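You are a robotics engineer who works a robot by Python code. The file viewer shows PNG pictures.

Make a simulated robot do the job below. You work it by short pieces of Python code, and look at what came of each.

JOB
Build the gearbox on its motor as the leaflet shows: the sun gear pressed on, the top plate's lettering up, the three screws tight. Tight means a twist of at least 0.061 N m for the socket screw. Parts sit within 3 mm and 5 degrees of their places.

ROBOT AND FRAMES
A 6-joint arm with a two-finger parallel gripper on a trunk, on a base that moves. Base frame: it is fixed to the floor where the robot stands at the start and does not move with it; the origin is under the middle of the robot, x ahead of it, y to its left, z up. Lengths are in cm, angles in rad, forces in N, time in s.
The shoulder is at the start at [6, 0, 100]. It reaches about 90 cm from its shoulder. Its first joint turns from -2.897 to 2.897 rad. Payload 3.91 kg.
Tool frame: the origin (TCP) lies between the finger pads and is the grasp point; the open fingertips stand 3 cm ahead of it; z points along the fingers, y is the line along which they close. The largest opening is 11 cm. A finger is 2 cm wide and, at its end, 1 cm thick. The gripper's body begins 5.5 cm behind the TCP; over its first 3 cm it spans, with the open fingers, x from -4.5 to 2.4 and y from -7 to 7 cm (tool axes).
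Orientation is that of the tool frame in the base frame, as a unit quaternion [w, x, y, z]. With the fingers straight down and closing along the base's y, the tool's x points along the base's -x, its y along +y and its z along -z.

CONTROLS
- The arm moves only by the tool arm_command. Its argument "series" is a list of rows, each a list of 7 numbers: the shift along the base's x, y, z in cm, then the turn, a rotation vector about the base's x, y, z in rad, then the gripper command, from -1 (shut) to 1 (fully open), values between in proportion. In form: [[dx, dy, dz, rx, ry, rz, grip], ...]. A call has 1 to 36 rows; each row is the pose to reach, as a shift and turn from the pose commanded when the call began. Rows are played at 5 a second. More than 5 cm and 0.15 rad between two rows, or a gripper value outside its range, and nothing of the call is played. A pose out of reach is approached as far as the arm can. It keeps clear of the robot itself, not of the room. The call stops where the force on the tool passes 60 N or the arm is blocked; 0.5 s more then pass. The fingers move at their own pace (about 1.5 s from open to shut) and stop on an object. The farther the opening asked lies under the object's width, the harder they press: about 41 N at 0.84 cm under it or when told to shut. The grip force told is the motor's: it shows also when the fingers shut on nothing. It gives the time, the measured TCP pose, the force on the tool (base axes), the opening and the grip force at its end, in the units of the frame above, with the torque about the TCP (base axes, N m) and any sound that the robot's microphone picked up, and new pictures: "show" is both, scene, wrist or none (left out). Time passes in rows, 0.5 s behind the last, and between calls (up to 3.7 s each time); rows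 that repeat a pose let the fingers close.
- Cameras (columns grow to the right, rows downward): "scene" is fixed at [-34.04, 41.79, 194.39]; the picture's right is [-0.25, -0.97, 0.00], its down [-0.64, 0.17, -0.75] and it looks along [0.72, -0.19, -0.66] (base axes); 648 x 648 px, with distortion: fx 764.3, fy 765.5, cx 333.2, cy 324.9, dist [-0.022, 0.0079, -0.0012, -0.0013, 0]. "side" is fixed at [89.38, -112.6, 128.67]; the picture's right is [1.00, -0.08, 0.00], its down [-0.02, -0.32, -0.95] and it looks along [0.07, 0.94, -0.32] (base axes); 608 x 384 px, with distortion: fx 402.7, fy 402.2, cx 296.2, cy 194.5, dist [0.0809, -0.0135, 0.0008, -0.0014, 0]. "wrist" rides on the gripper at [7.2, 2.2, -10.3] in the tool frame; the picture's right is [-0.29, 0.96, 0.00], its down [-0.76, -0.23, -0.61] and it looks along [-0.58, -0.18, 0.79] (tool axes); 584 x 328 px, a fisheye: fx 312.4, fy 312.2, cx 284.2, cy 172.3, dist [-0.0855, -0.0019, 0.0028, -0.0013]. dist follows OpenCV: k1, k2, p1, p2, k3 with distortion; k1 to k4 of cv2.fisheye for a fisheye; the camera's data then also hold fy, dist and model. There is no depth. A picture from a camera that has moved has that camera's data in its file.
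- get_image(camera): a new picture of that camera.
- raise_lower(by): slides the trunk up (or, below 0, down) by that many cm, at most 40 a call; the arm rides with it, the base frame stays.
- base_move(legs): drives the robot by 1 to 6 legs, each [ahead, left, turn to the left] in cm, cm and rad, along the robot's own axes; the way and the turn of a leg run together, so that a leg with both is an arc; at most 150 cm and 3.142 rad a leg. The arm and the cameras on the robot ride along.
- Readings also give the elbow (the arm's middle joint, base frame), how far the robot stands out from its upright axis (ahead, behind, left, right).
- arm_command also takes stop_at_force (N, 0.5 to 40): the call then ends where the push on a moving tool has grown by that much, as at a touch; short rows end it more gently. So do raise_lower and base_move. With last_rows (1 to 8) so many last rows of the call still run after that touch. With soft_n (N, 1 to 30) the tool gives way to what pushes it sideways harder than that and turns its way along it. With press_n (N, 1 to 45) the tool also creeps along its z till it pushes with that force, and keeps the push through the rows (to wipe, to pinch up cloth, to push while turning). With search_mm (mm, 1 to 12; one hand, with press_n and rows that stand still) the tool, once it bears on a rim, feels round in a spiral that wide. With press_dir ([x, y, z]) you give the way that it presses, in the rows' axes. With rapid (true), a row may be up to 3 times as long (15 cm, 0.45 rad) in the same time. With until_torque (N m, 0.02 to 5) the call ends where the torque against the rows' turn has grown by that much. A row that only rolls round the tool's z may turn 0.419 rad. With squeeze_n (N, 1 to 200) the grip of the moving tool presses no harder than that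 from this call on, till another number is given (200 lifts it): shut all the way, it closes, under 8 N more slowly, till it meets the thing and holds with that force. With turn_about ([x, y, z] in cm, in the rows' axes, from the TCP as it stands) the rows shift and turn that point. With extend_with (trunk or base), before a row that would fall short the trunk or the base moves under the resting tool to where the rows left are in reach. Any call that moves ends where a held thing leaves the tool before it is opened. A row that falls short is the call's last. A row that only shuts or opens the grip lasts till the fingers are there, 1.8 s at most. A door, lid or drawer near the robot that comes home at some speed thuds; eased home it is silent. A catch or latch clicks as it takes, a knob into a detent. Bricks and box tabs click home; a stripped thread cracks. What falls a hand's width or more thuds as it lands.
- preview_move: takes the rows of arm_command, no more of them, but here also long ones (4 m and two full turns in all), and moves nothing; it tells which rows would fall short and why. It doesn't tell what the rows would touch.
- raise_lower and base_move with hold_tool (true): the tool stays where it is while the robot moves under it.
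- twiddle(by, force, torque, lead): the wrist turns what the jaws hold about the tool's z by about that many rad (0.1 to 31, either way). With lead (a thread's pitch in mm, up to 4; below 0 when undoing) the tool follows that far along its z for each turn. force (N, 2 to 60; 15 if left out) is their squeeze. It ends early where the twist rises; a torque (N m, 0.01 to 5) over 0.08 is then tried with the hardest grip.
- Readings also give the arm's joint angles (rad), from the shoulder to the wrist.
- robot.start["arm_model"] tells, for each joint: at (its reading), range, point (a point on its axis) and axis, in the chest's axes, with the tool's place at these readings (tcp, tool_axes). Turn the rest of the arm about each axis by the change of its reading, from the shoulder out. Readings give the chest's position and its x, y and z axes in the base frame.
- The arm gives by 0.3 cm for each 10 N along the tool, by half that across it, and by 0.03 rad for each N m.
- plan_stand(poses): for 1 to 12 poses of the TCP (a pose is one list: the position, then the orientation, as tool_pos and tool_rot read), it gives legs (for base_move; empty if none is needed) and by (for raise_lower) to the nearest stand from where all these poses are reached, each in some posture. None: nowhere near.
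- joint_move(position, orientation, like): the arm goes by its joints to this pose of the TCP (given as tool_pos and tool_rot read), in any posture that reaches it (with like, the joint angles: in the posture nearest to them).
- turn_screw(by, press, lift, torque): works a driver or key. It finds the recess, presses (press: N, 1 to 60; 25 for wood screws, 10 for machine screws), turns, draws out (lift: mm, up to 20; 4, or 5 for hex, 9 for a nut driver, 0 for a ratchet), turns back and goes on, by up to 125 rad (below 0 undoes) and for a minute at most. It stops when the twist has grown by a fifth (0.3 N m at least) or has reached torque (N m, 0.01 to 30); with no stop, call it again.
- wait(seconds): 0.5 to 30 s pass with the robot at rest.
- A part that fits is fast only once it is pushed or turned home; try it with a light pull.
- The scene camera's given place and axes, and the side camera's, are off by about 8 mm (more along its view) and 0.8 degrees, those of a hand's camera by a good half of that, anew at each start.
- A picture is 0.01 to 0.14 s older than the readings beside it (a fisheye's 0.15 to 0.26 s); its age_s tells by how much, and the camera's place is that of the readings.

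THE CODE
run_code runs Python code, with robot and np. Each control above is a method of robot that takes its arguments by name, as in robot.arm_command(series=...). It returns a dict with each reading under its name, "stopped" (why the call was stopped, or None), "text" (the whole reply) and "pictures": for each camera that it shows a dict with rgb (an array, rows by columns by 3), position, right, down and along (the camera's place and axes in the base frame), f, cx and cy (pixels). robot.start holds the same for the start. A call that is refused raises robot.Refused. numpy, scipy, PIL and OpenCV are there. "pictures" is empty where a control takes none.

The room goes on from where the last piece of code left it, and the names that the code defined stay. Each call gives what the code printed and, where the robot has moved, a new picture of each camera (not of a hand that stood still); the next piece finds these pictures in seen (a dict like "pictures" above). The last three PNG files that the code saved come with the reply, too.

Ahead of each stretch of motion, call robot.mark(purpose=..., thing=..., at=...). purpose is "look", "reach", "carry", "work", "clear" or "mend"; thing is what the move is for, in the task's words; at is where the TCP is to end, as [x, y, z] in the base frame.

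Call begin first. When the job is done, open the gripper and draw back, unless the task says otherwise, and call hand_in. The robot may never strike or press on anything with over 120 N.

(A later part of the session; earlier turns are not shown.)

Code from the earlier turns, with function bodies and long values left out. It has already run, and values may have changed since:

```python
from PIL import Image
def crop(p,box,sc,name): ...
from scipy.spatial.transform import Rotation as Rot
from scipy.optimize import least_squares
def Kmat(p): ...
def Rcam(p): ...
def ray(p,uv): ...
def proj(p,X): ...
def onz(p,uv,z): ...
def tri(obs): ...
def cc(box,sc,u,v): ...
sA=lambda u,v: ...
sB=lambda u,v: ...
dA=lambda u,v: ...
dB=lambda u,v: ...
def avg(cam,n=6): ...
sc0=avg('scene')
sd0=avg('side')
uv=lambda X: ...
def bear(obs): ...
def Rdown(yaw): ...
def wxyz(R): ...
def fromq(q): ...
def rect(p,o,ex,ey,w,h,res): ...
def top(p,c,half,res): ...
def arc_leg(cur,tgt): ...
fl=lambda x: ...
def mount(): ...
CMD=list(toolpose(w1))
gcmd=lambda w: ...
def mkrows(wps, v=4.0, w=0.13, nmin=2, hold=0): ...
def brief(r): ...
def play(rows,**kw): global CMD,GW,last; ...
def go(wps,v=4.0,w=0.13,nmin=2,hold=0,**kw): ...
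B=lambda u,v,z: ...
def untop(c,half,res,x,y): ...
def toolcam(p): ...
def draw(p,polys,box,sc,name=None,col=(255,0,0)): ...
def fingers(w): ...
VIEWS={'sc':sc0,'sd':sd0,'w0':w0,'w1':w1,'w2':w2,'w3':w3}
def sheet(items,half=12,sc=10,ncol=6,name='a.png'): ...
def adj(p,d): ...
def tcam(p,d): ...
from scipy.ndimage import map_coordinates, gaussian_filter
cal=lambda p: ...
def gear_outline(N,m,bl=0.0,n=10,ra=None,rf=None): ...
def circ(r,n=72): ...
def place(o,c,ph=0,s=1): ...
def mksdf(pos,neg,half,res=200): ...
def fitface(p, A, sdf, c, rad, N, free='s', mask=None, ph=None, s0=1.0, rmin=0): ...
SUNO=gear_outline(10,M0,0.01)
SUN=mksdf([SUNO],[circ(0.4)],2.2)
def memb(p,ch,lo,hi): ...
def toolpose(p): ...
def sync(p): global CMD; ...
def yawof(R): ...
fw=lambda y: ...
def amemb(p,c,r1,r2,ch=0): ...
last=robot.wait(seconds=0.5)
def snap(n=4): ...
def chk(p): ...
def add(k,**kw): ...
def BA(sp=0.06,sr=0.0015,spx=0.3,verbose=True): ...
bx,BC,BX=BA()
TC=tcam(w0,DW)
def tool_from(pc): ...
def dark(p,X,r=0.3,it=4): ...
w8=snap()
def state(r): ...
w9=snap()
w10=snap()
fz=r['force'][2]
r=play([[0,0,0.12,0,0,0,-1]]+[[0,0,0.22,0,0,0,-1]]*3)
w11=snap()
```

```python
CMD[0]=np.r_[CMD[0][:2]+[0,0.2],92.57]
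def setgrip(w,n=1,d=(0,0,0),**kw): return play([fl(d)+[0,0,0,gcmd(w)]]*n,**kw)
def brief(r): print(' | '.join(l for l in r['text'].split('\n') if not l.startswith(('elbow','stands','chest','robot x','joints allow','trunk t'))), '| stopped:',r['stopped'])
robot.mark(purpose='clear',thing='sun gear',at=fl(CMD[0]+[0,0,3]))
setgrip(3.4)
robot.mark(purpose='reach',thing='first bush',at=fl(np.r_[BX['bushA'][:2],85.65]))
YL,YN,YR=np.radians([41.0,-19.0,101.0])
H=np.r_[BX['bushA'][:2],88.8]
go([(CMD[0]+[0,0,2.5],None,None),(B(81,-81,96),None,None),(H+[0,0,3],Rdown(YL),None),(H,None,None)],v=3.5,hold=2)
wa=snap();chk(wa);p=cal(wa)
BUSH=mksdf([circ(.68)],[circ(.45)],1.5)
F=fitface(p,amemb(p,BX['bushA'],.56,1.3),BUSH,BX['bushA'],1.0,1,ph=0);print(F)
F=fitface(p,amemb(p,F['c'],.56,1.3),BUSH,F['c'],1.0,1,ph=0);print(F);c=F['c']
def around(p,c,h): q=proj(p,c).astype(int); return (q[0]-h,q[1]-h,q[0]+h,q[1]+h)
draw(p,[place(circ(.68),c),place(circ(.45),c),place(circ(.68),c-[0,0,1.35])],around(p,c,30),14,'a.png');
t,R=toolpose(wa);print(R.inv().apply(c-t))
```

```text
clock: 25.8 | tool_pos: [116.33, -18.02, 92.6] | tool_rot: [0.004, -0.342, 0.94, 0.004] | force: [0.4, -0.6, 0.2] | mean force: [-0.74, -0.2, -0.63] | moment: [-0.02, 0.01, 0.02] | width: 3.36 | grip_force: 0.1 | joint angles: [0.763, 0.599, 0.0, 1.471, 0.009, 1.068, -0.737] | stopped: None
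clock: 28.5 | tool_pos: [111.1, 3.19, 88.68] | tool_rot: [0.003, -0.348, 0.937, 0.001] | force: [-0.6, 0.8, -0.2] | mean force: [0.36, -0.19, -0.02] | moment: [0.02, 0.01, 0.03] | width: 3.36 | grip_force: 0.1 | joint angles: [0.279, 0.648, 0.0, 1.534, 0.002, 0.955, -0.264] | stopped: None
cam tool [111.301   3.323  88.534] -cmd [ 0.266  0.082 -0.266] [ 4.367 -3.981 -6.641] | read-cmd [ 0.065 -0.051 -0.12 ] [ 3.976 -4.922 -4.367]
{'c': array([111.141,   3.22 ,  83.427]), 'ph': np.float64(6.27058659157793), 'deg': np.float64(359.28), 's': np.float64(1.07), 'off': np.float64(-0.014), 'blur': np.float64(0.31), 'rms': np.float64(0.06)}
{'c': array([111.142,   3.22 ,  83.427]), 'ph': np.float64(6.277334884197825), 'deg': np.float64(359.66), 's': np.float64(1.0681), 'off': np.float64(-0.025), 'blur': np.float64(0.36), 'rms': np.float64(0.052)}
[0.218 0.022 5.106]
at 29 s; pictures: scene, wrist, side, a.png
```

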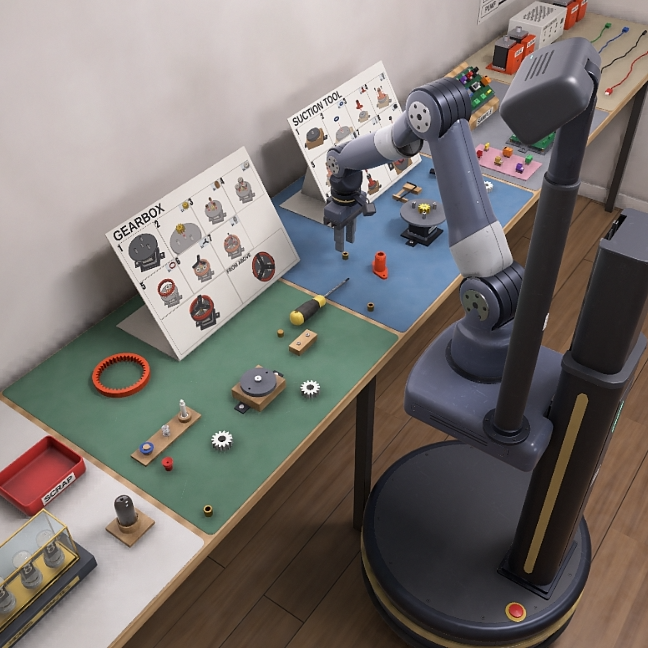

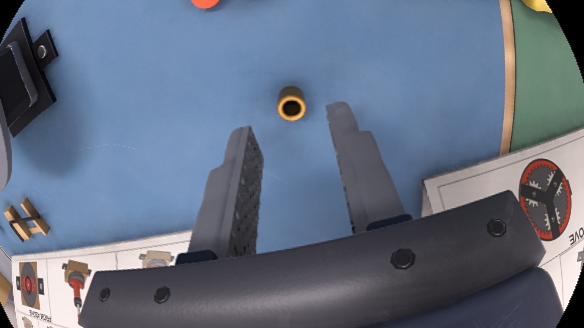

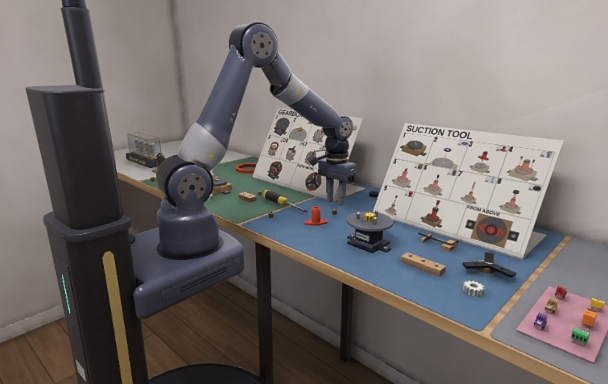

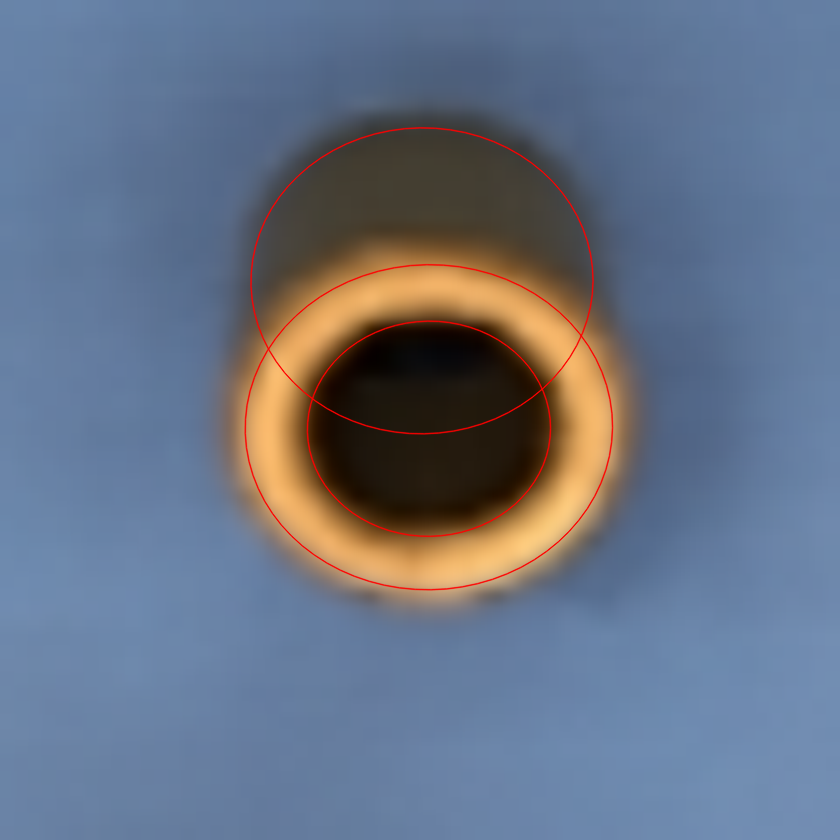

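```python
BUSH=mksdf([circ(.70)],[circ(.50)],1.5)
def pose(p):
    # best tool pose: mean of camera data and reading; camera placed from it
    t,R=toolpose(p);t2,R2=state(p['rd']);t=(t+t2)/2;R=Rot.from_rotvec((R2*R.inv()).as_rotvec()/2)*R
    q=dict(p);q['position']=t+R.apply(TC['position']);q['right'],q['down'],q['along']=(R.as_matrix()@Rcam(TC)).T
    return t,R,q
def rb(p):
    a=p['rgb'].astype(float);return a[...,0]-0.5*a[...,2]
def amemb2(p,a,c,r1,r2,f=.1):
    g=lambda r:np.median(map_coordinates(a,proj(p,place(circ(r),c))[:,::-1].T,order=1))
    hi,lo=g(r1),g(r2); lo=lo+f*(hi-lo); return np.clip((a-lo)/(hi-lo),0,1),hi,lo
def fitbush(p,c):
    a=rb(p);q=proj(p,c).astype(int);hi=np.percentile(a[q[1]-16:q[1]+16,q[0]-16:q[0]+16],90);assert hi>70,hi
    A=np.clip((a-.4*hi)/(.6*hi),0,1)
    for _ in range(2): F=fitface(p,A,BUSH,c,1.0,1,ph=0);c=F['c']
    print({k:F[k] for k in('c','s','off','rms')});assert F['rms']<.2 and .85<F['s']<1.15
    return c
BZ=83.43
def grab_bush(w,c):
    t,R,p=pose(w);c=fitbush(p,np.r_[c[:2],BZ]);d=c+[0,0,2.2]-t
    go([(CMD[0]+d*[1,1,.5],None,None),(CMD[0]+d,None,None)],v=1.5,hold=1)
    w=snap(2);t,R,p=pose(w);c=fitbush(p,c);h=R.inv().apply(c-t);print('in tool',h);assert abs(h[0])<.3 and abs(h[1])<.3
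    setgrip(0,squeeze_n=20)
    return h
h=grab_bush(wa,BX['bushA'])
```

```text
{'c': array([111.064,   3.164,  83.43 ]), 's': np.float64(0.9996), 'off': np.float64(0.007), 'rms': np.float64(0.04)}
clock: 29.6 | tool_pos: [110.89, 3.17, 85.8] | tool_rot: [0.003, -0.348, 0.937, 0.001] | force: [0.2, -0.4, -1.3] | moment: [0.03, -0.04, 0.0] | width: 3.36 | grip_force: 0.0 | joint angles: [0.278, 0.693, 0.0, 1.564, 0.002, 0.878, -0.262] | stopped: None
{'c': array([111.005,   3.076,  83.43 ]), 's': np.float64(1.0017), 'off': np.float64(-0.005), 'rms': np.float64(0.078)}
in tool [-0.024 -0.133  2.357]
clock: 31.0 | tool_pos: [110.88, 3.19, 85.77] | tool_rot: [0.001, -0.347, 0.938, 0.0] | force: [0.5, -0.2, -0.8] | mean force: [0.07, 0.0, 0.19] | moment: [0.01, 0.03, -0.01] | width: 1.41 | grip_force: 19.7 | joint angles: [0.276, 0.695, 0.0, 1.56, 0.0, 0.883, -0.258] | stopped: None
at 31 s; pictures: scene, wrist, side
```

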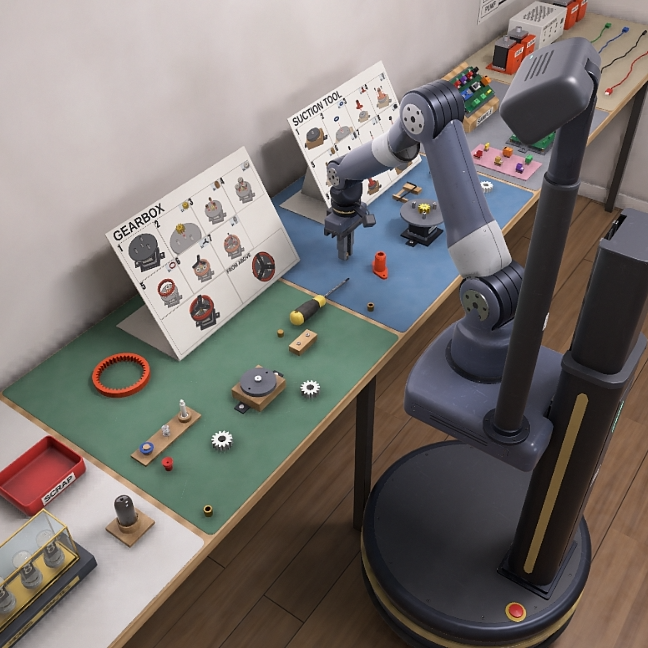

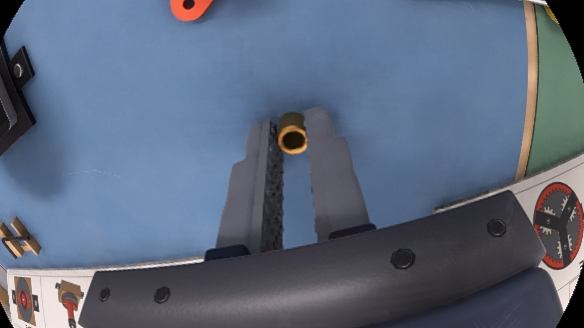

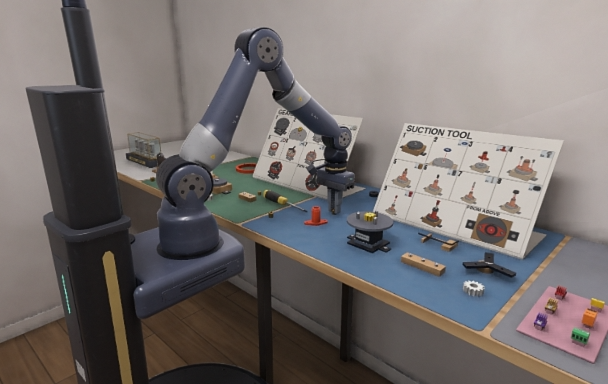

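```python
PINZ=90.44;SUNZ=90.15
cs=[]
for w in(w8,w10,w11):
    t,R,p=pose(w);P3=np.array([dark(p,np.r_[116.25,-18.25,PINZ]+3*fw(a)) for a in np.radians([41,161,-79])]);cen=P3.mean(0);cs.append(cen)
    print(cen,np.linalg.norm(P3-cen,axis=1),np.degrees(np.arctan2(*(P3-cen)[:,1::-1].T)))
MC=np.mean(cs,0);PA=dict(zip('LNR',np.radians([41,161,-79])));PIN={k:MC+3.0*fw(a) for k,a in PA.items()};print(MC)
wg=snap(2);t,R,p=pose(wg);HZ=t[2]-BZ
def held_bush(w):
    t,R,p=pose(w);c=fitbush(p,t+R.apply([0,0,HZ]));return R.inv().apply(c-t)
HB=held_bush(wg);print(HB)
T=PIN['L']+[0,0,.5]-Rdown(YL).apply(HB+[0,0,1.35])
robot.mark(purpose='carry',thing='first bush',at=fl(T-[0,0,2]))
go([(CMD[0]+[0,0,4],None,None),(B(82,-80,96.5),None,None),(T+[0,0,1.5],Rdown(YL),None),(T,None,None)],v=3.2,hold=2)
wb=snap();chk(wb)
def fitsun(p,mask=None):
    c=np.r_[MC[:2],SUNZ];a=p['rgb'][...,0].astype(float)
    hi=np.median(map_coordinates(a,proj(p,place(circ(.68),c))[:,::-1].T,order=1))
    A=np.clip((a-.72*hi)/(.25*hi),0,1)*(rb(p)>.5*hi)
    return fitface(p,A,SUN,c,1.8,10,rmin=.55,mask=mask)
def shaft(p):
    a=p['rgb'][...,2].astype(float);X=np.r_[MC[:2],SUNZ]
    g=np.linspace(-.6,.6,41);gx,gy=np.meshgrid(g,g);k=gx**2+gy**2<.36;o=np.c_[gx[k],gy[k]]
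    for _ in range(3):
        v=map_coordinates(a,proj(p,place(o,X))[:,::-1].T,order=1);lo=np.median(v);hi=np.percentile(v,93);w=np.clip(((v-lo)/(hi-lo)-.3)/.5,0,1);X[:2]+=w@o/w.sum()
    return X
def locate(w,keys='LNR'):
    t,R,p=pose(w);E={k:dark(p,PIN[k])-PIN[k] for k in keys};E['S']=np.r_[(shaft(p)-MC)[:2],0];print(E);return E
E=locate(wb);HB=held_bush(wb);t,R,p=pose(wb);print(HB,PIN['L']-(t+R.apply(HB+[0,0,1.35])));print(fitsun(p))
draw(p,[place(circ(.42),PIN[k]) for k in PIN]+[place(circ(.5),t+R.apply(HB)),place(circ(.72),t+R.apply(HB+[0,0,1.35]))],(190,0,390,180),6,'a.png');
```

```text
[116.092 -18.328  90.44 ] [3.02  3.01  3.008] [ 41.023 161.179 -79.062]
[116.186 -18.245  90.44 ] [3.016 3.016 3.016] [ 40.889 160.889 -79.12 ]
[116.205 -18.204  90.44 ] [3.01  3.006 3.006] [ 40.874 160.923 -79.169]
[116.161 -18.259  90.44 ]
{'c': array([110.923,   3.194,  83.43 ]), 's': np.float64(0.9948), 'off': np.float64(-0.011), 'rms': np.float64(0.164)}
[-0.006 -0.02   2.293]
clock: 34.0 | tool_pos: [118.29, -16.4, 94.56] | tool_rot: [0.001, -0.347, 0.938, 0.001] | force: [0.4, 0.0, -0.1] | mean force: [-0.12, 0.41, -0.53] | moment: [-0.02, -0.02, 0.0] | width: 1.41 | grip_force: 19.6 | joint angles: [0.723, 0.616, 0.0, 1.372, 0.002, 1.152, -0.707] | stopped: None
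cam tool [118.43  -16.296  94.464] -cmd [ 0.023 -0.016 -0.119] [ 1.147 -1.1   -6.082] | read-cmd [-0.118 -0.121 -0.023] [ 2.573 -1.173 -6.938]
{'L': array([-0.07 ,  0.426,  0.   ]), 'N': array([-0.071,  0.003,  0.   ]), 'R': array([-0.079,  0.027,  0.   ]), 'S': array([-0.09 , -0.018,  0.   ])}
{'c': array([118.374, -16.363,  92.219]), 's': np.float64(0.9902), 'off': np.float64(-0.013), 'rms': np.float64(0.221)}
Traceback (most recent call last):
  File "code29", line 29, in <module>
    E=locate(wb);HB=held_bush(wb);t,R,p=pose(wb);print(HB,PIN['L']-(t+R.apply(HB+[0,0,1.35])));print(fitsun(p))
                    ~~~~~~~~~^^^^
  File "code29", line 10, in held_bush
    t,R,p=pose(w);c=fitbush(p,t+R.apply([0,0,HZ]));return R.inv().apply(c-t)
                    ~~~~~~~^^^^^^^^^^^^^^^^^^^^^^^
  File "code28", line 17, in fitbush
    print({k:F[k] for k in('c','s','off','rms')});assert F['rms']<.2 and .85<F['s']<1.15
                                                         ^^^^^^^^^^^^^^^^^^^^^^^^^^^^^^^
AssertionError
at 34 s; pictures: scene, wrist, side
```

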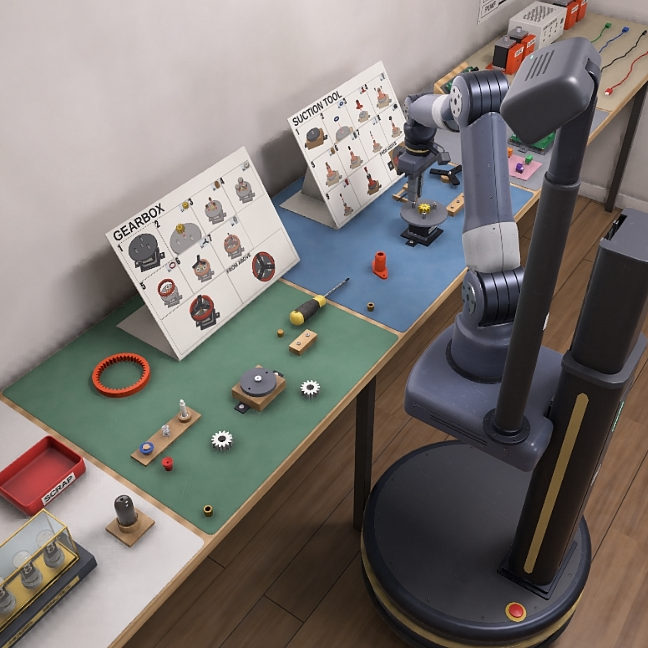

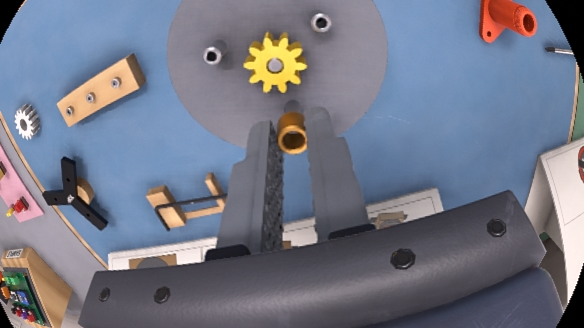

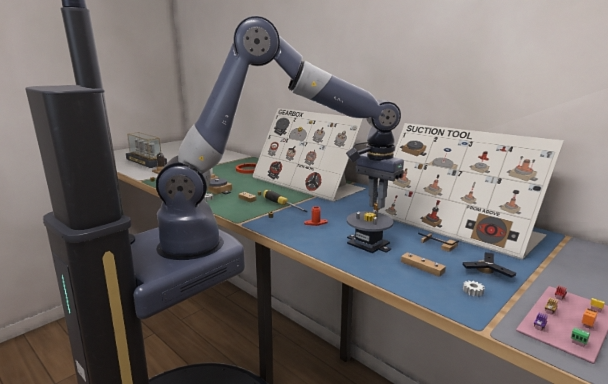

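```python
t,R,p=pose(wb);e=np.mean([E[k] for k in 'NRS'],0);d=PIN['L']+e-(t+R.apply(HB+[0,0,1.35]));print(HB,d);FS=fitsun(p);print(FS,FS['c']-MC)
draw(p,[place(circ(.42),PIN[k]+e) for k in PIN]+[place(circ(.42),PIN['L']+e-[0,0,1.5]),place(circ(.5),t+R.apply(HB)),place(circ(.72),t+R.apply(HB+[0,0,1.35])),place(SUNO,FS['c'],FS['ph'],FS['s'])],(190,0,390,180),6,'a.png');
```

```text
[-0.006 -0.02   2.293] [-0.037  0.066 -0.429]
{'c': array([116.1 , -18.26,  90.15]), 'ph': np.float64(0.07039047708891422), 'deg': np.float64(4.03), 's': np.float64(0.9894), 'off': np.float64(0.009), 'blur': np.float64(0.24), 'rms': np.float64(0.124)} [-0.061 -0.001 -0.29 ]
at 34 s; pictures: a.png
```

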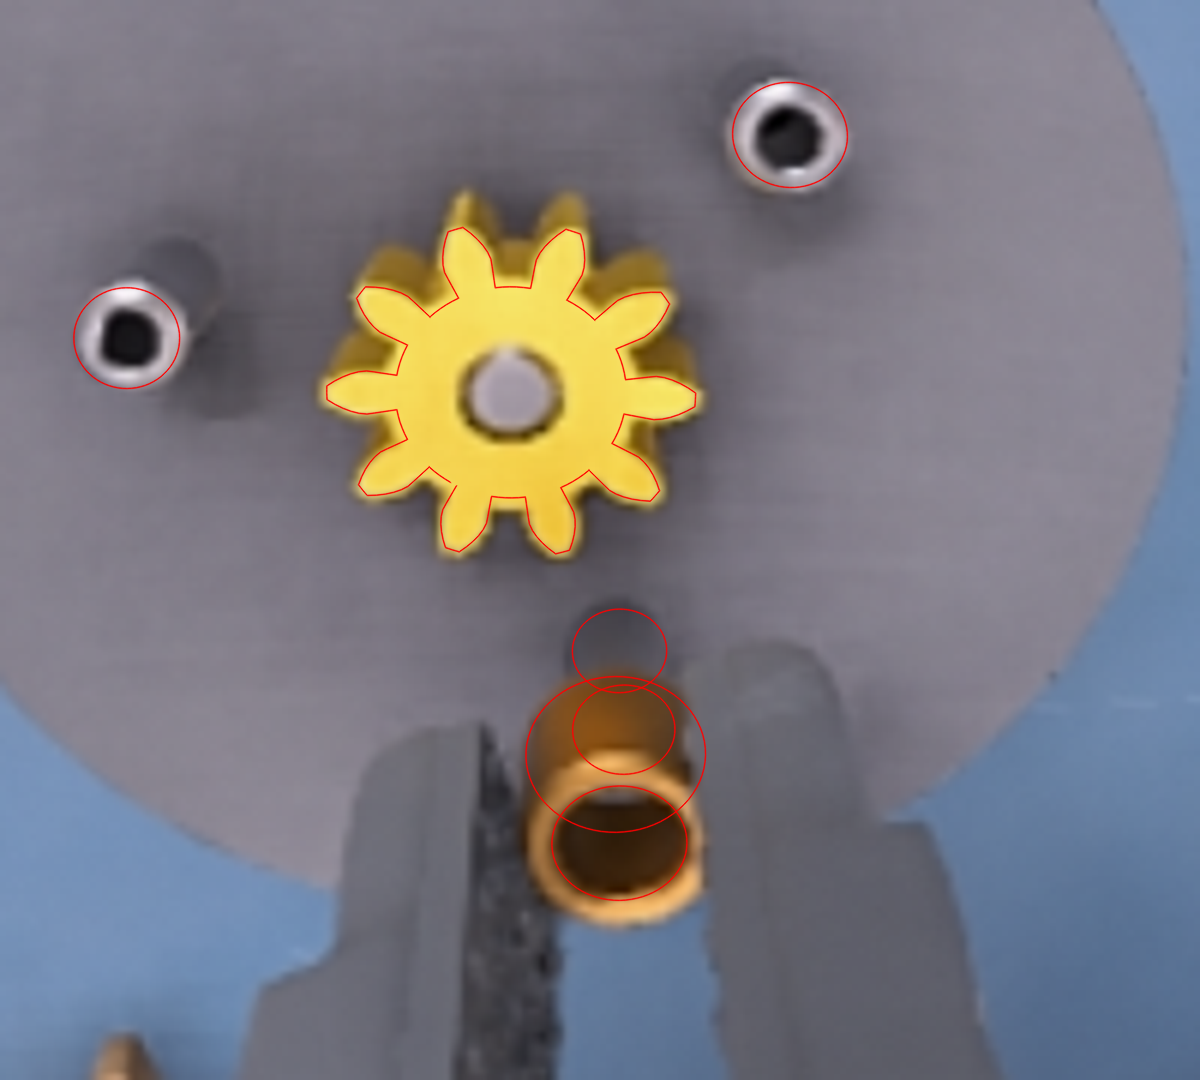

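```python
DISK=88.85
def lower(dxy,dz,rz=0.,step=0.3,f=5,g=-1,hold=1):
    global CMD
    n=int(np.ceil(dz/step));z0=CMD[0][2]
    rows=[[float(dxy[0]),float(dxy[1]),-float(z),0,0,float(rz),g] for z in np.r_[0.1,np.linspace(0.1,dz,n+1)[1:]]]
    r=play(rows+[rows[-1]]*hold,stop_at_force=f)
    if r['stopped']: CMD[0]=np.array(r['tool_pos'],float)
    return r
r=lower(d,-d[2]+PINZ-DISK+0.05)
wc=snap();chk(wc);t,R,p=pose(wc);E=locate(wc);print('bush bottom',t+R.apply(HB+[0,0,1.35]))
draw(p,[place(circ(.5),t+R.apply(HB))],(190,0,390,180),6,'a.png');
```

```text
clock: 36.0 | tool_pos: [118.36, -16.25, 92.46] | tool_rot: [0.002, -0.347, 0.938, -0.001] | force: [0.8, -1.4, 1.5] | moment: [-0.04, -0.06, 0.02] | width: 1.41 | grip_force: 20.1 | joint angles: [0.723, 0.644, 0.0, 1.396, 0.0, 1.098, -0.703] | stopped: None
cam tool [118.427 -16.214  92.543] -cmd [ 0.056 -0.     0.028] [-0.209 -2.943 -5.294] | read-cmd [-0.011 -0.036 -0.055] [-0.472 -4.447 -6.938]
{'L': array([-0.07 , -0.001,  0.   ]), 'N': array([-0.037,  0.008,  0.   ]), 'R': array([-0.078,  0.074,  0.   ]), 'S': array([-0.093,  0.008,  0.   ])}
bush bottom [118.424 -16.245  88.858]
at 36 s; pictures: scene, wrist, side, a.png
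```

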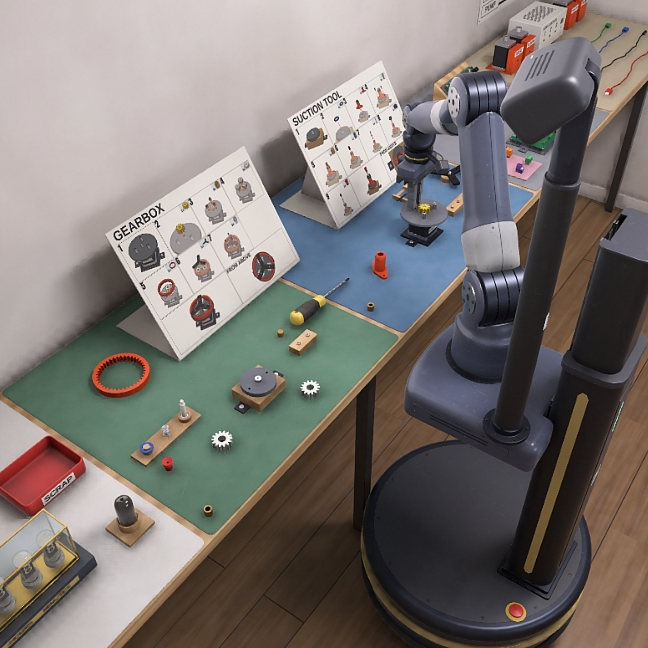

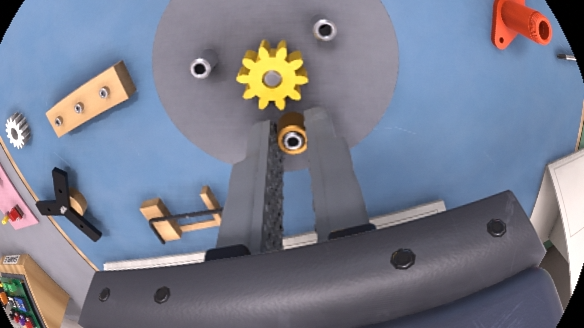

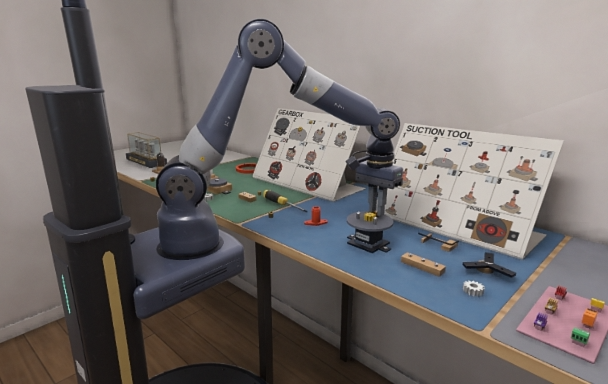

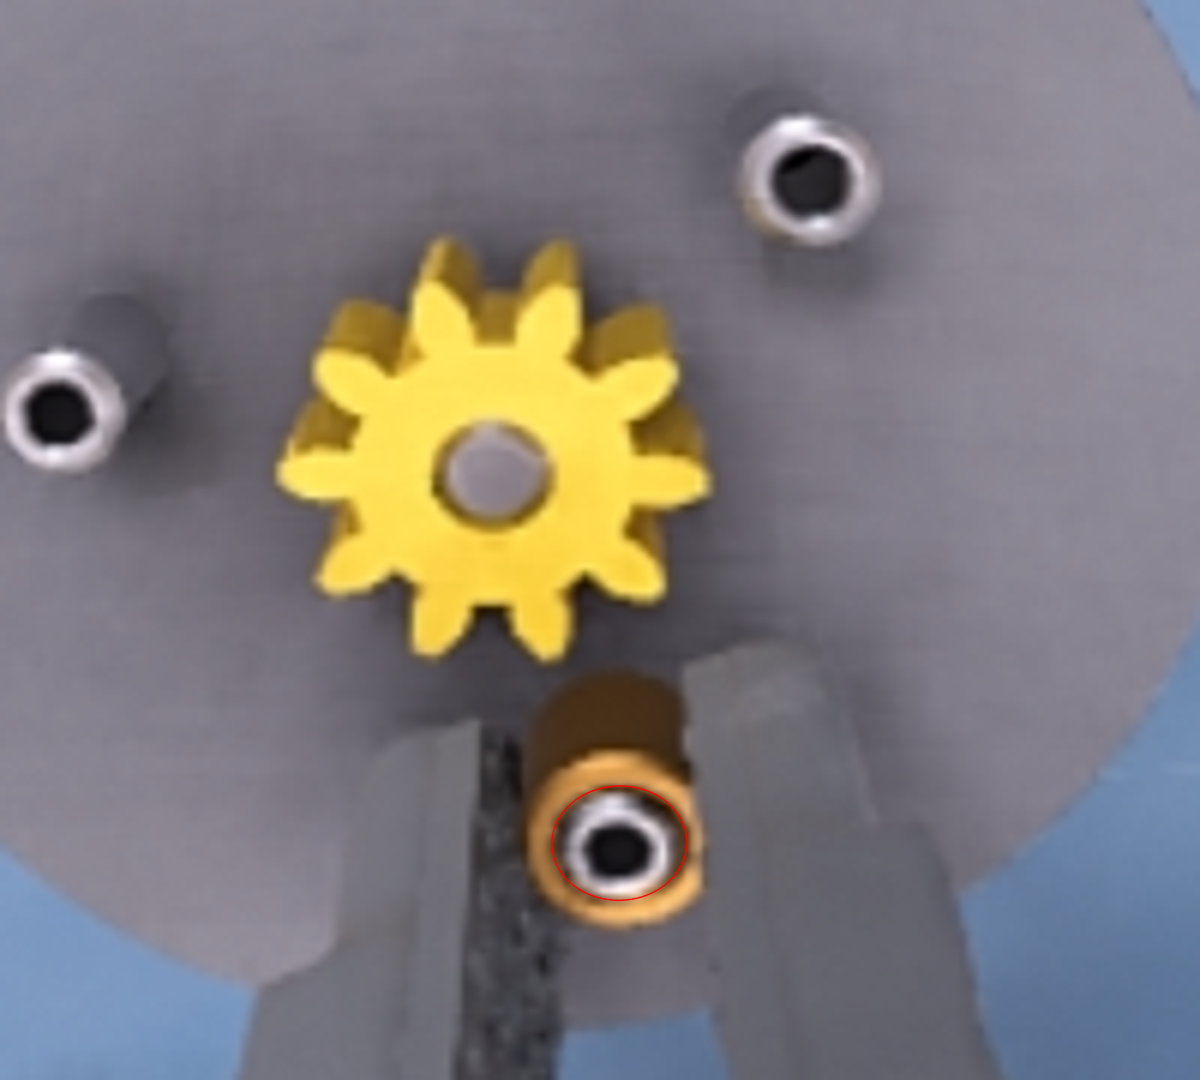

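```python
MC=MC+[-0.03,0.01,0];PIN={k:MC+3.0*fw(a) for k,a in PA.items()}
CMD[1]=Rot.from_rotvec([0.001,-0.002,-0.004])*CMD[1]
def fitbush(p,c):
    a=rb(p);q=proj(p,c).astype(int);hi=np.percentile(a[q[1]-16:q[1]+16,q[0]-16:q[0]+16],90);assert hi>70,hi
    A=np.clip((a-.4*hi)/(.6*hi),0,1)
    for _ in range(2): F=fitface(p,A,BUSH,c,1.0,1,ph=0);c=F['c']
    print({k:F[k] for k in('c','s','off','rms')});assert F['rms']<.27 and .85<F['s']<1.15
    return c
robot.mark(purpose='clear',thing='first bush',at=fl(CMD[0]+[0,0,3]))
setgrip(3.0)
robot.mark(purpose='reach',thing='second bush',at=fl(np.r_[BX['bushB'][:2],85.65]))
H=np.r_[BX['bushB'][:2],88.8]
go([(CMD[0]+[0,0,2.5],None,None),(B(75,-74,96),None,None),(H+[0,0,3],Rdown(np.radians(71)),None),(H,None,None)],v=3.8,hold=2)
wa=snap();chk(wa)
h=grab_bush(wa,BX['bushB'])
wg=snap(2);t,R,p=pose(wg);HZ=t[2]-BZ;HB=held_bush(wg);print(HB)
```

```text
clock: 36.6 | tool_pos: [118.3, -16.29, 92.5] | tool_rot: [0.001, -0.347, 0.938, 0.0] | force: [0.3, 0.1, 0.7] | mean force: [0.56, -0.77, 1.27] | moment: [-0.02, 0.04, 0.05] | width: 2.99 | grip_force: 0.0 | joint angles: [0.721, 0.644, 0.0, 1.398, 0.0, 1.096, -0.703] | stopped: None
clock: 40.8 | tool_pos: [91.15, 2.56, 88.59] | tool_rot: [0.0, -0.579, 0.815, 0.0] | force: [0.3, 0.3, -0.5] | mean force: [-0.14, 0.06, -0.27] | moment: [0.03, -0.02, 0.0] | width: 2.99 | grip_force: 0.1 | joint angles: [-0.01, 0.293, 0.0, 2.094, -0.002, 0.752, -0.497] | stopped: None
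cam tool [91.289  2.716 88.686] -cmd [ 0.047  0.249 -0.114] [ 0.534 -0.003 -2.359] | read-cmd [-0.092  0.093 -0.21 ] [ 0.    -0.    -3.801]
{'c': array([91.138,  2.323, 83.43 ]), 's': np.float64(1.0078), 'off': np.float64(0.004), 'rms': np.float64(0.055)}
clock: 41.7 | tool_pos: [91.03, 2.46, 85.68] | tool_rot: [0.0, -0.579, 0.815, -0.001] | force: [0.0, 0.1, 0.5] | moment: [0.02, 0.0, -0.01] | width: 2.99 | grip_force: 0.1 | joint angles: [-0.005, 0.374, 0.0, 2.128, -0.002, 0.641, -0.503] | stopped: None
{'c': array([90.953,  2.283, 83.43 ]), 's': np.float64(0.9633), 'off': np.float64(-0.004), 'rms': np.float64(0.071)}
in tool [0.163 0.127 2.313]
clock: 43.1 | tool_pos: [91.08, 2.44, 85.87] | tool_rot: [0.0, -0.579, 0.815, -0.002] | force: [-0.5, -0.5, 0.6] | mean force: [0.41, 0.01, 0.72] | moment: [0.01, 0.0, -0.04] | width: 1.4 | grip_force: 20.5 | joint angles: [-0.007, 0.374, 0.0, 2.126, -0.005, 0.644, -0.497] | stopped: None
{'c': array([91.199,  2.516, 83.43 ]), 's': np.float64(1.0019), 'off': np.float64(-0.015), 'rms': np.float64(0.163)}
[-0.1   -0.031  2.415]
at 43 s; pictures: scene, wrist, side
```

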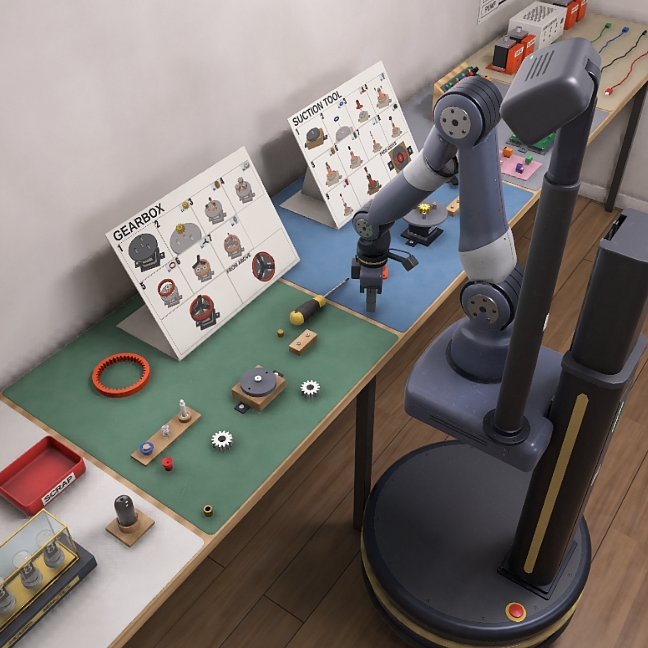

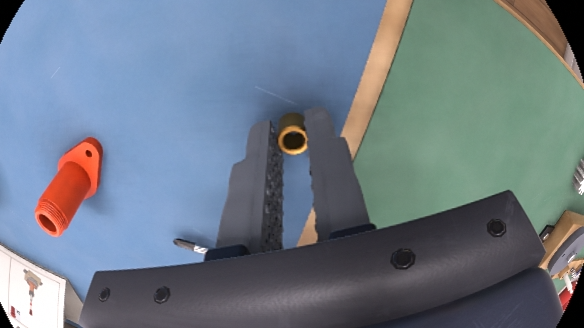

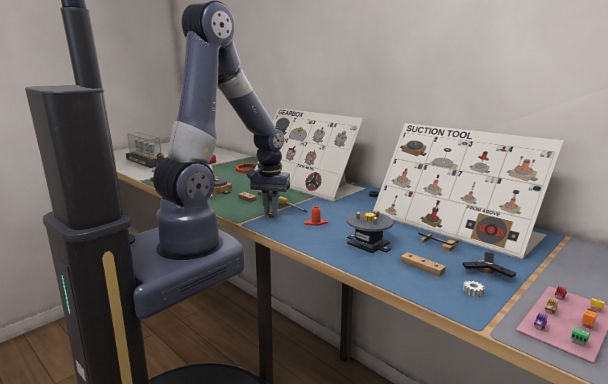

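```python
T=PIN['R']+[0,0,.55]-Rdown(YR).apply(HB+[0,0,1.35])
robot.mark(purpose='carry',thing='second bush',at=fl(T-[0,0,2.1]))
go([(CMD[0]+[0,0,4.5],None,None),(B(72,-72,96.5),Rdown(np.radians(85)),None),(T+[0,0,1.5],Rdown(YR),None),(T,None,None)],v=3.8,hold=3)
wb=snap();chk(wb);E=locate(wb,'LN');HB2=held_bush(wb);print(HB2-HB)
t,R,p=pose(wb);e=np.mean(list(E.values()),0);d=PIN['R']+e-(t+R.apply(HB+[0,0,1.35]));print(HB,d);FS=fitsun(p);print(FS,FS['c']-MC)
draw(p,[place(circ(.42),PIN[k]+e) for k in PIN]+[place(circ(.42),PIN['R']+e-[0,0,1.6]),place(circ(.5),t+R.apply(HB)),place(circ(.72),t+R.apply(HB+[0,0,1.35])),place(SUNO,FS['c'],FS['ph'],FS['s'])],(190,50,390,230),6,'a.png');
```

```text
clock: 47.5 | tool_pos: [116.55, -21.28, 94.84] | tool_rot: [0.0, 0.771, -0.637, 0.0] | force: [0.3, 0.1, 0.3] | mean force: [-0.22, -0.02, -0.07] | moment: [-0.01, 0.02, 0.01] | width: 1.4 | grip_force: 19.2 | joint angles: [0.829, 0.578, 0.0, 1.424, 0.002, 1.138, -1.864] | stopped: None
cam tool [116.763 -21.175  94.783] -cmd [0.071 0.123 0.028] [ 2.696 -0.178 -2.946] | read-cmd [-0.142  0.018  0.085] [-0.     0.    -2.217]
{'L': array([-0.51 ,  0.103,  0.   ]), 'N': array([-0.084,  0.095,  0.   ]), 'S': array([0.044, 0.104, 0.   ])}
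{'c': array([116.662, -21.095,  92.396]), 's': np.float64(1.0322), 'off': np.float64(-0.019), 'rms': np.float64(0.349)}
Traceback (most recent call last):
  File "code33", line 5, in <module>
    wb=snap();chk(wb);E=locate(wb,'LN');HB2=held_bush(wb);print(HB2-HB)
                                            ~~~~~~~~~^^^^
  File "code29", line 10, in held_bush
    t,R,p=pose(w);c=fitbush(p,t+R.apply([0,0,HZ]));return R.inv().apply(c-t)
                    ~~~~~~~^^^^^^^^^^^^^^^^^^^^^^^
  File "code32", line 8, in fitbush
    print({k:F[k] for k in('c','s','off','rms')});assert F['rms']<.27 and .85<F['s']<1.15
                                                         ^^^^^^^^^^^^^^^^^^^^^^^^^^^^^^^^
AssertionError
at 48 s; pictures: scene, wrist, side
```

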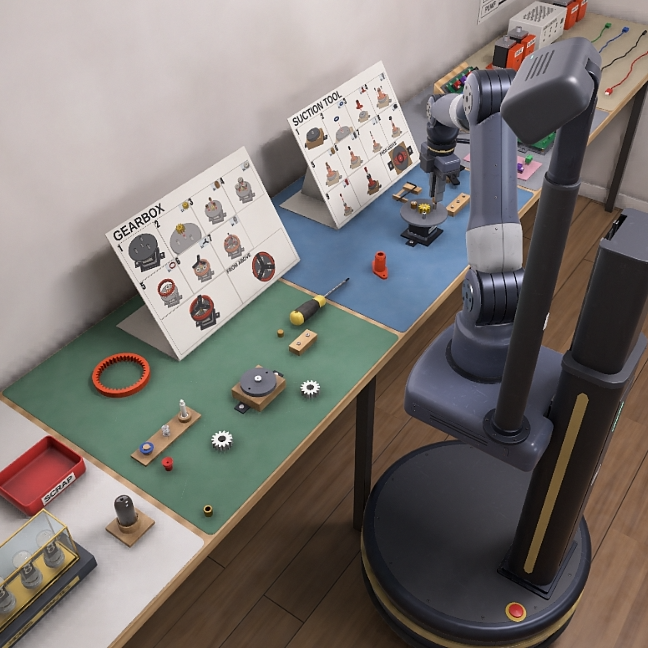

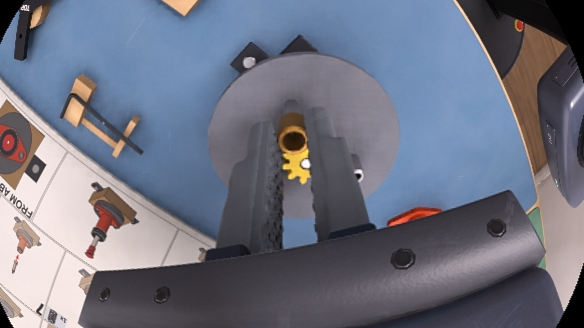

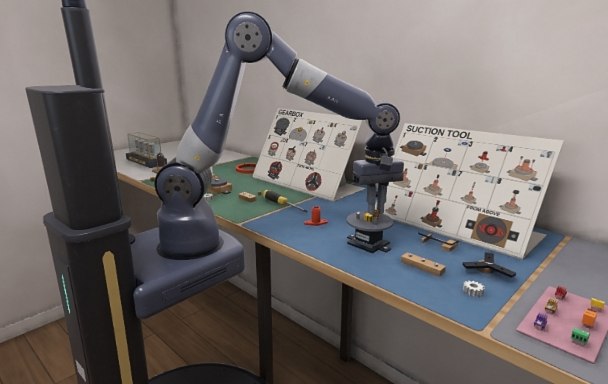

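```python
def edgecircle(p,a,c,r,sign,span=.35,n=180,tol=.04,fixr=False,minq=.4):
    c=np.array(c,float);an=np.linspace(0,2*np.pi,n,endpoint=False);D=np.c_[np.cos(an),np.sin(an)];s=np.linspace(-span,span,71)
    X=np.concatenate([c[:2]+D[:,None]*(r+s)[None,:,None],np.full((n,71,1),c[2])],2)
    q=proj(p,X.reshape(-1,3));v=map_coordinates(a,q[:,::-1].T,order=3,cval=np.nan).reshape(n,71)
    ok=np.isfinite(v).all(1);v=np.nan_to_num(v);g=sign*gaussian_filter(v,(0,3),order=(0,1));i=g.argmax(1);gm=g.max(1)
    ok&=(i>3)&(i<67);ok&=gm>minq*np.percentile(gm[ok],80);Pt=X[np.arange(n),i,:2][ok]
    f=lambda x:np.r_[np.linalg.norm(Pt-x[:2],axis=1)-(r if fixr else x[2]),(x[2]-r)*1e-4]
    x=least_squares(f,[c[0],c[1],r],loss='soft_l1',f_scale=.02).x
    S_=least_squares(f,x,loss='cauchy',f_scale=.015);x=S_.x;inl=np.abs(S_.fun[:-1])<tol
    return np.array([x[0],x[1],c[2]]),round(x[2],3),int(inl.sum()),round(S_.fun[:-1][inl].std(),3)
def disk(w,**kw):
    t,R,p=pose(w);a=p['rgb'].astype(float);return edgecircle(p,a[...,2]-a[...,0],np.r_[MC[:2],DISK],kw.pop('r',5.85),1,**kw)
for w in(w8,w10,w11,wc):
    t,R,p=pose(w);P3=np.array([dark(p,PIN[k]) for k in PIN]);o=disk(w);print(o,o[0]-P3.mean(0),np.linalg.norm(P3-P3.mean(0),axis=1).mean())
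o=disk(wb);print(o)
t,R,p=pose(wb);e=(o[0]-MC)*[1,1,0];d=PIN['R']+e-(t+R.apply(HB+[0,0,1.35]));print(e,d)
draw(p,[place(circ(.42),PIN[k]+e) for k in PIN]+[place(circ(.42),PIN['R']+e-[0,0,1.6]),place(circ(.5),t+R.apply(HB)),place(circ(.72),t+R.apply(HB+[0,0,1.35])),place(SUNO,np.r_[o[0][:2],SUNZ],FS['ph'],FS['s']),place(circ(o[1]),o[0])],(200,45,410,225),6,'a.png');
```

```text
(array([116.047, -18.353,  88.85 ]), np.float64(5.845), 126, np.float64(0.01)) [-0.045 -0.025 -1.59 ] 3.012304499817864
(array([116.124, -18.27 ,  88.85 ]), np.float64(5.847), 127, np.float64(0.01)) [-0.063 -0.026 -1.59 ] 3.0161207667604155
(array([116.147, -18.229,  88.85 ]), np.float64(5.831), 128, np.float64(0.01)) [-0.058 -0.025 -1.59 ] 3.0075979594351927
(array([116.086, -18.233,  88.85 ]), np.float64(5.757), 100, np.float64(0.007)) [-0.014 -0.001 -1.59 ] 2.9655917158300045
(array([116.117, -18.258,  88.85 ]), np.float64(5.878), 96, np.float64(0.015))
[-0.014 -0.009 -0.   ] [ 0.021 -0.085 -0.607]
at 48 s; pictures: a.png
```

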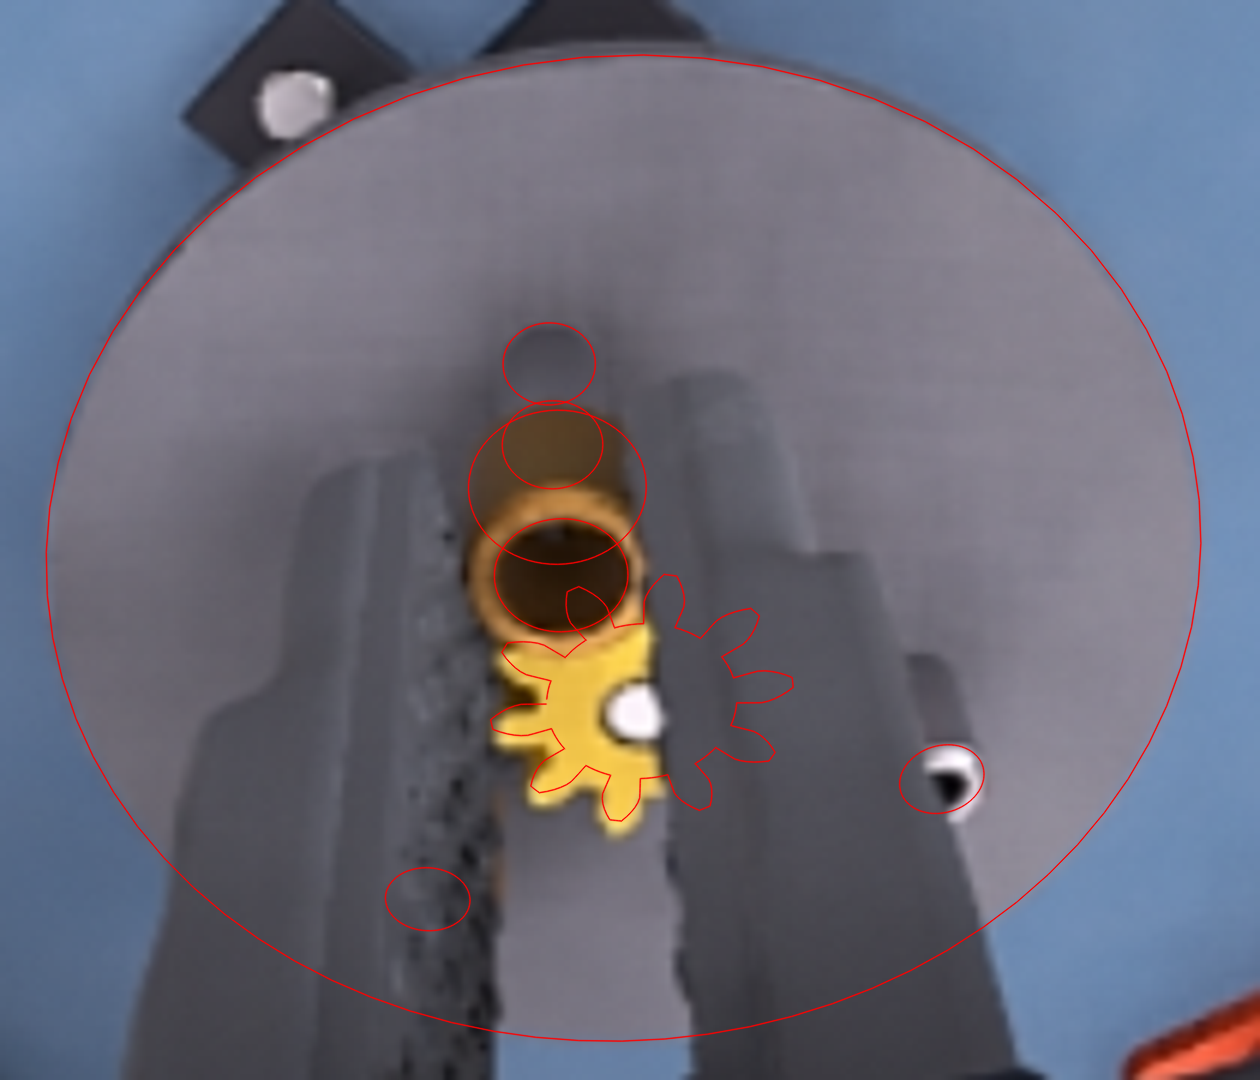

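```python
s_=onz(p,cc((200,45),6,636,712),SUNZ);n_=onz(p,cc((200,45),6,946,785),PINZ);e=((s_-MC)+(n_-PIN['N']))/2*[1,1,0];print(s_-MC,n_-PIN['N'])
d=PIN['R']+e-(t+R.apply(HB+[0,0,1.35]));print(d)
r=lower(d,-d[2]+PINZ-DISK+0.1,hold=3)
wc=snap();chk(wc);t,R,p=pose(wc);E=locate(wc);print('bush bottom',t+R.apply(HB+[0,0,1.35]))
draw(p,[place(circ(.5),t+R.apply(HB))],(190,60,390,240),5,'a.png');
```

```text
[ 0.044  0.09  -0.29 ] [-0.062  0.069  0.   ]
[ 0.026  0.004 -0.607]
clock: 50.1 | tool_pos: [116.77, -21.25, 92.51] | tool_rot: [0.0, 0.771, -0.637, 0.001] | force: [1.5, 0.0, 3.4] | mean force: [1.75, -1.01, 1.48] | moment: [-0.03, -0.03, -0.01] | width: 1.4 | grip_force: 20.7 | joint angles: [0.829, 0.611, 0.0, 1.45, 0.0, 1.079, -1.862] | stopped: None
cam tool [116.819 -21.003  92.649] -cmd [0.101 0.291 0.191] [-0.962 -4.005 -2.564] | read-cmd [0.052 0.044 0.052] [-1.272 -1.543 -2.217]
{'L': array([-0.14 ,  0.335,  0.   ]), 'N': array([0.08 , 0.138, 0.   ]), 'R': array([0.12 , 0.133, 0.   ]), 'S': array([0.212, 0.135, 0.   ])}
bush bottom [116.817 -21.026  88.815]
at 50 s; pictures: scene, wrist, side, a.png
```

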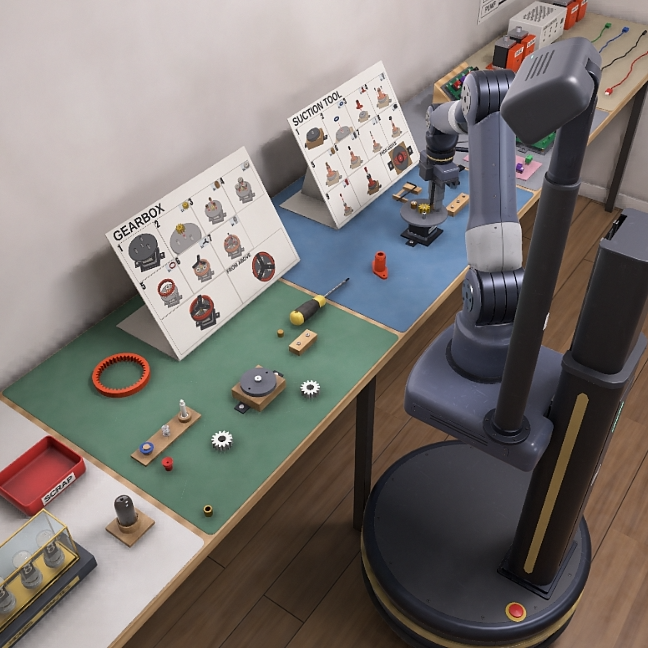

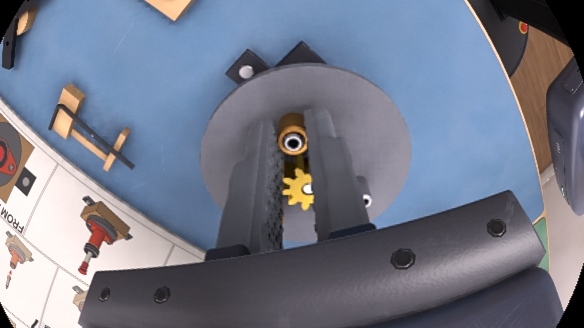

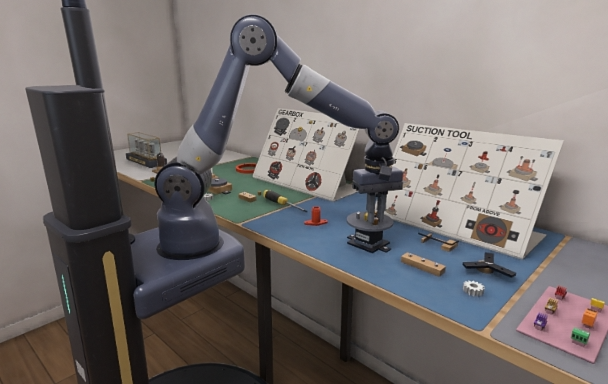

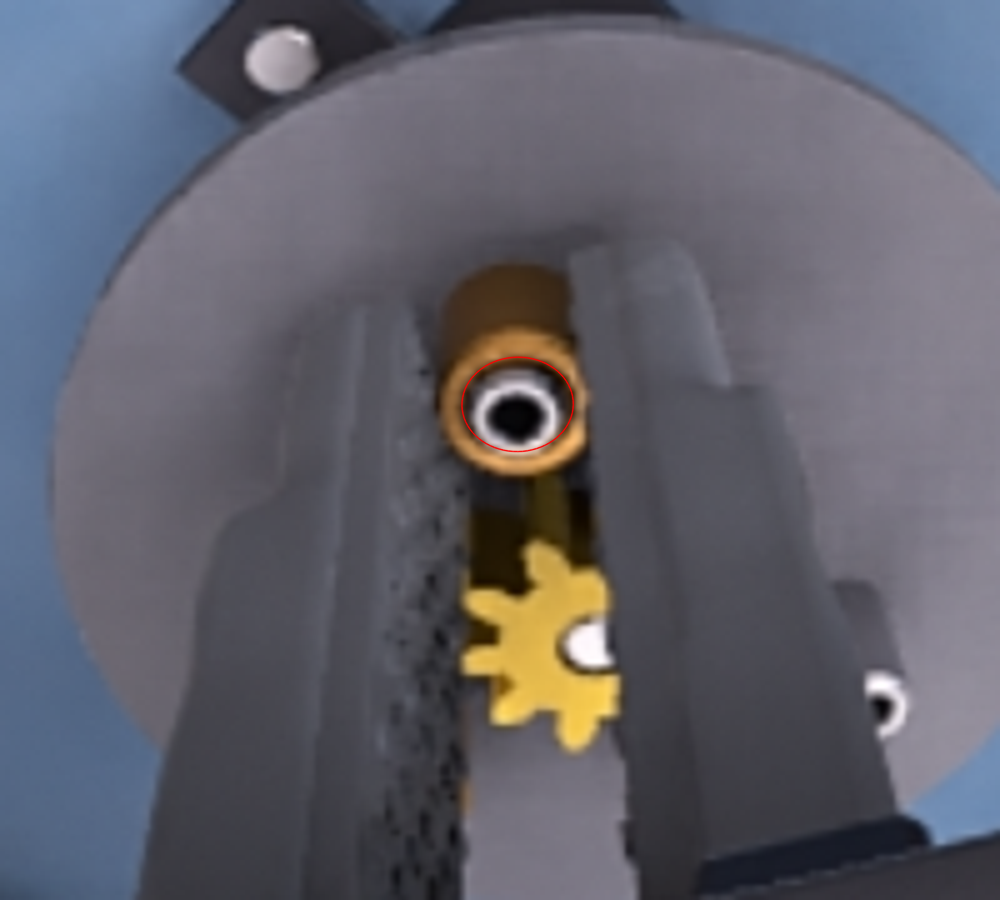

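```python
SC=adj(sc0,bx[6:12]);SD=adj(sd0,bx[12:18])
X=tri([(SC,sB(212,912)),(SD,dB(203,266))]);print(X,uv(X[0]),uv(BX['bushC']))
print(uv(onz(SC,[(97,563),(77,540)],82.5)),uv(onz(SC,[(68,528),(44,510)],93)))
H=np.r_[BX['bushC'][:2],88.8];YC=np.radians(110)
WP=[(CMD[0]+[0,0,2.5],None,None),(B(76,-70,97),None,None),(B(72,-30,97),None,None),(H+[0,0,3.5],Rdown(YC),None),(H,None,None)]
rows=mkrows(WP,v=4.3,hold=3);print(len(rows));print(robot.preview_move(series=rows)['text'])
```

```text
(array([46.82 , 57.437, 90.03 ]), [array([-0.3, -0.6]), array([-0.2,  0.2])]) [72.995 12.759] [63.806  3.334]
[[71.909 21.284]
 [77.931 20.289]] [[73.538 22.745]
 [79.2   22.749]]
32
every row is in reach
at 50 s; pictures: scene, wrist, side
```

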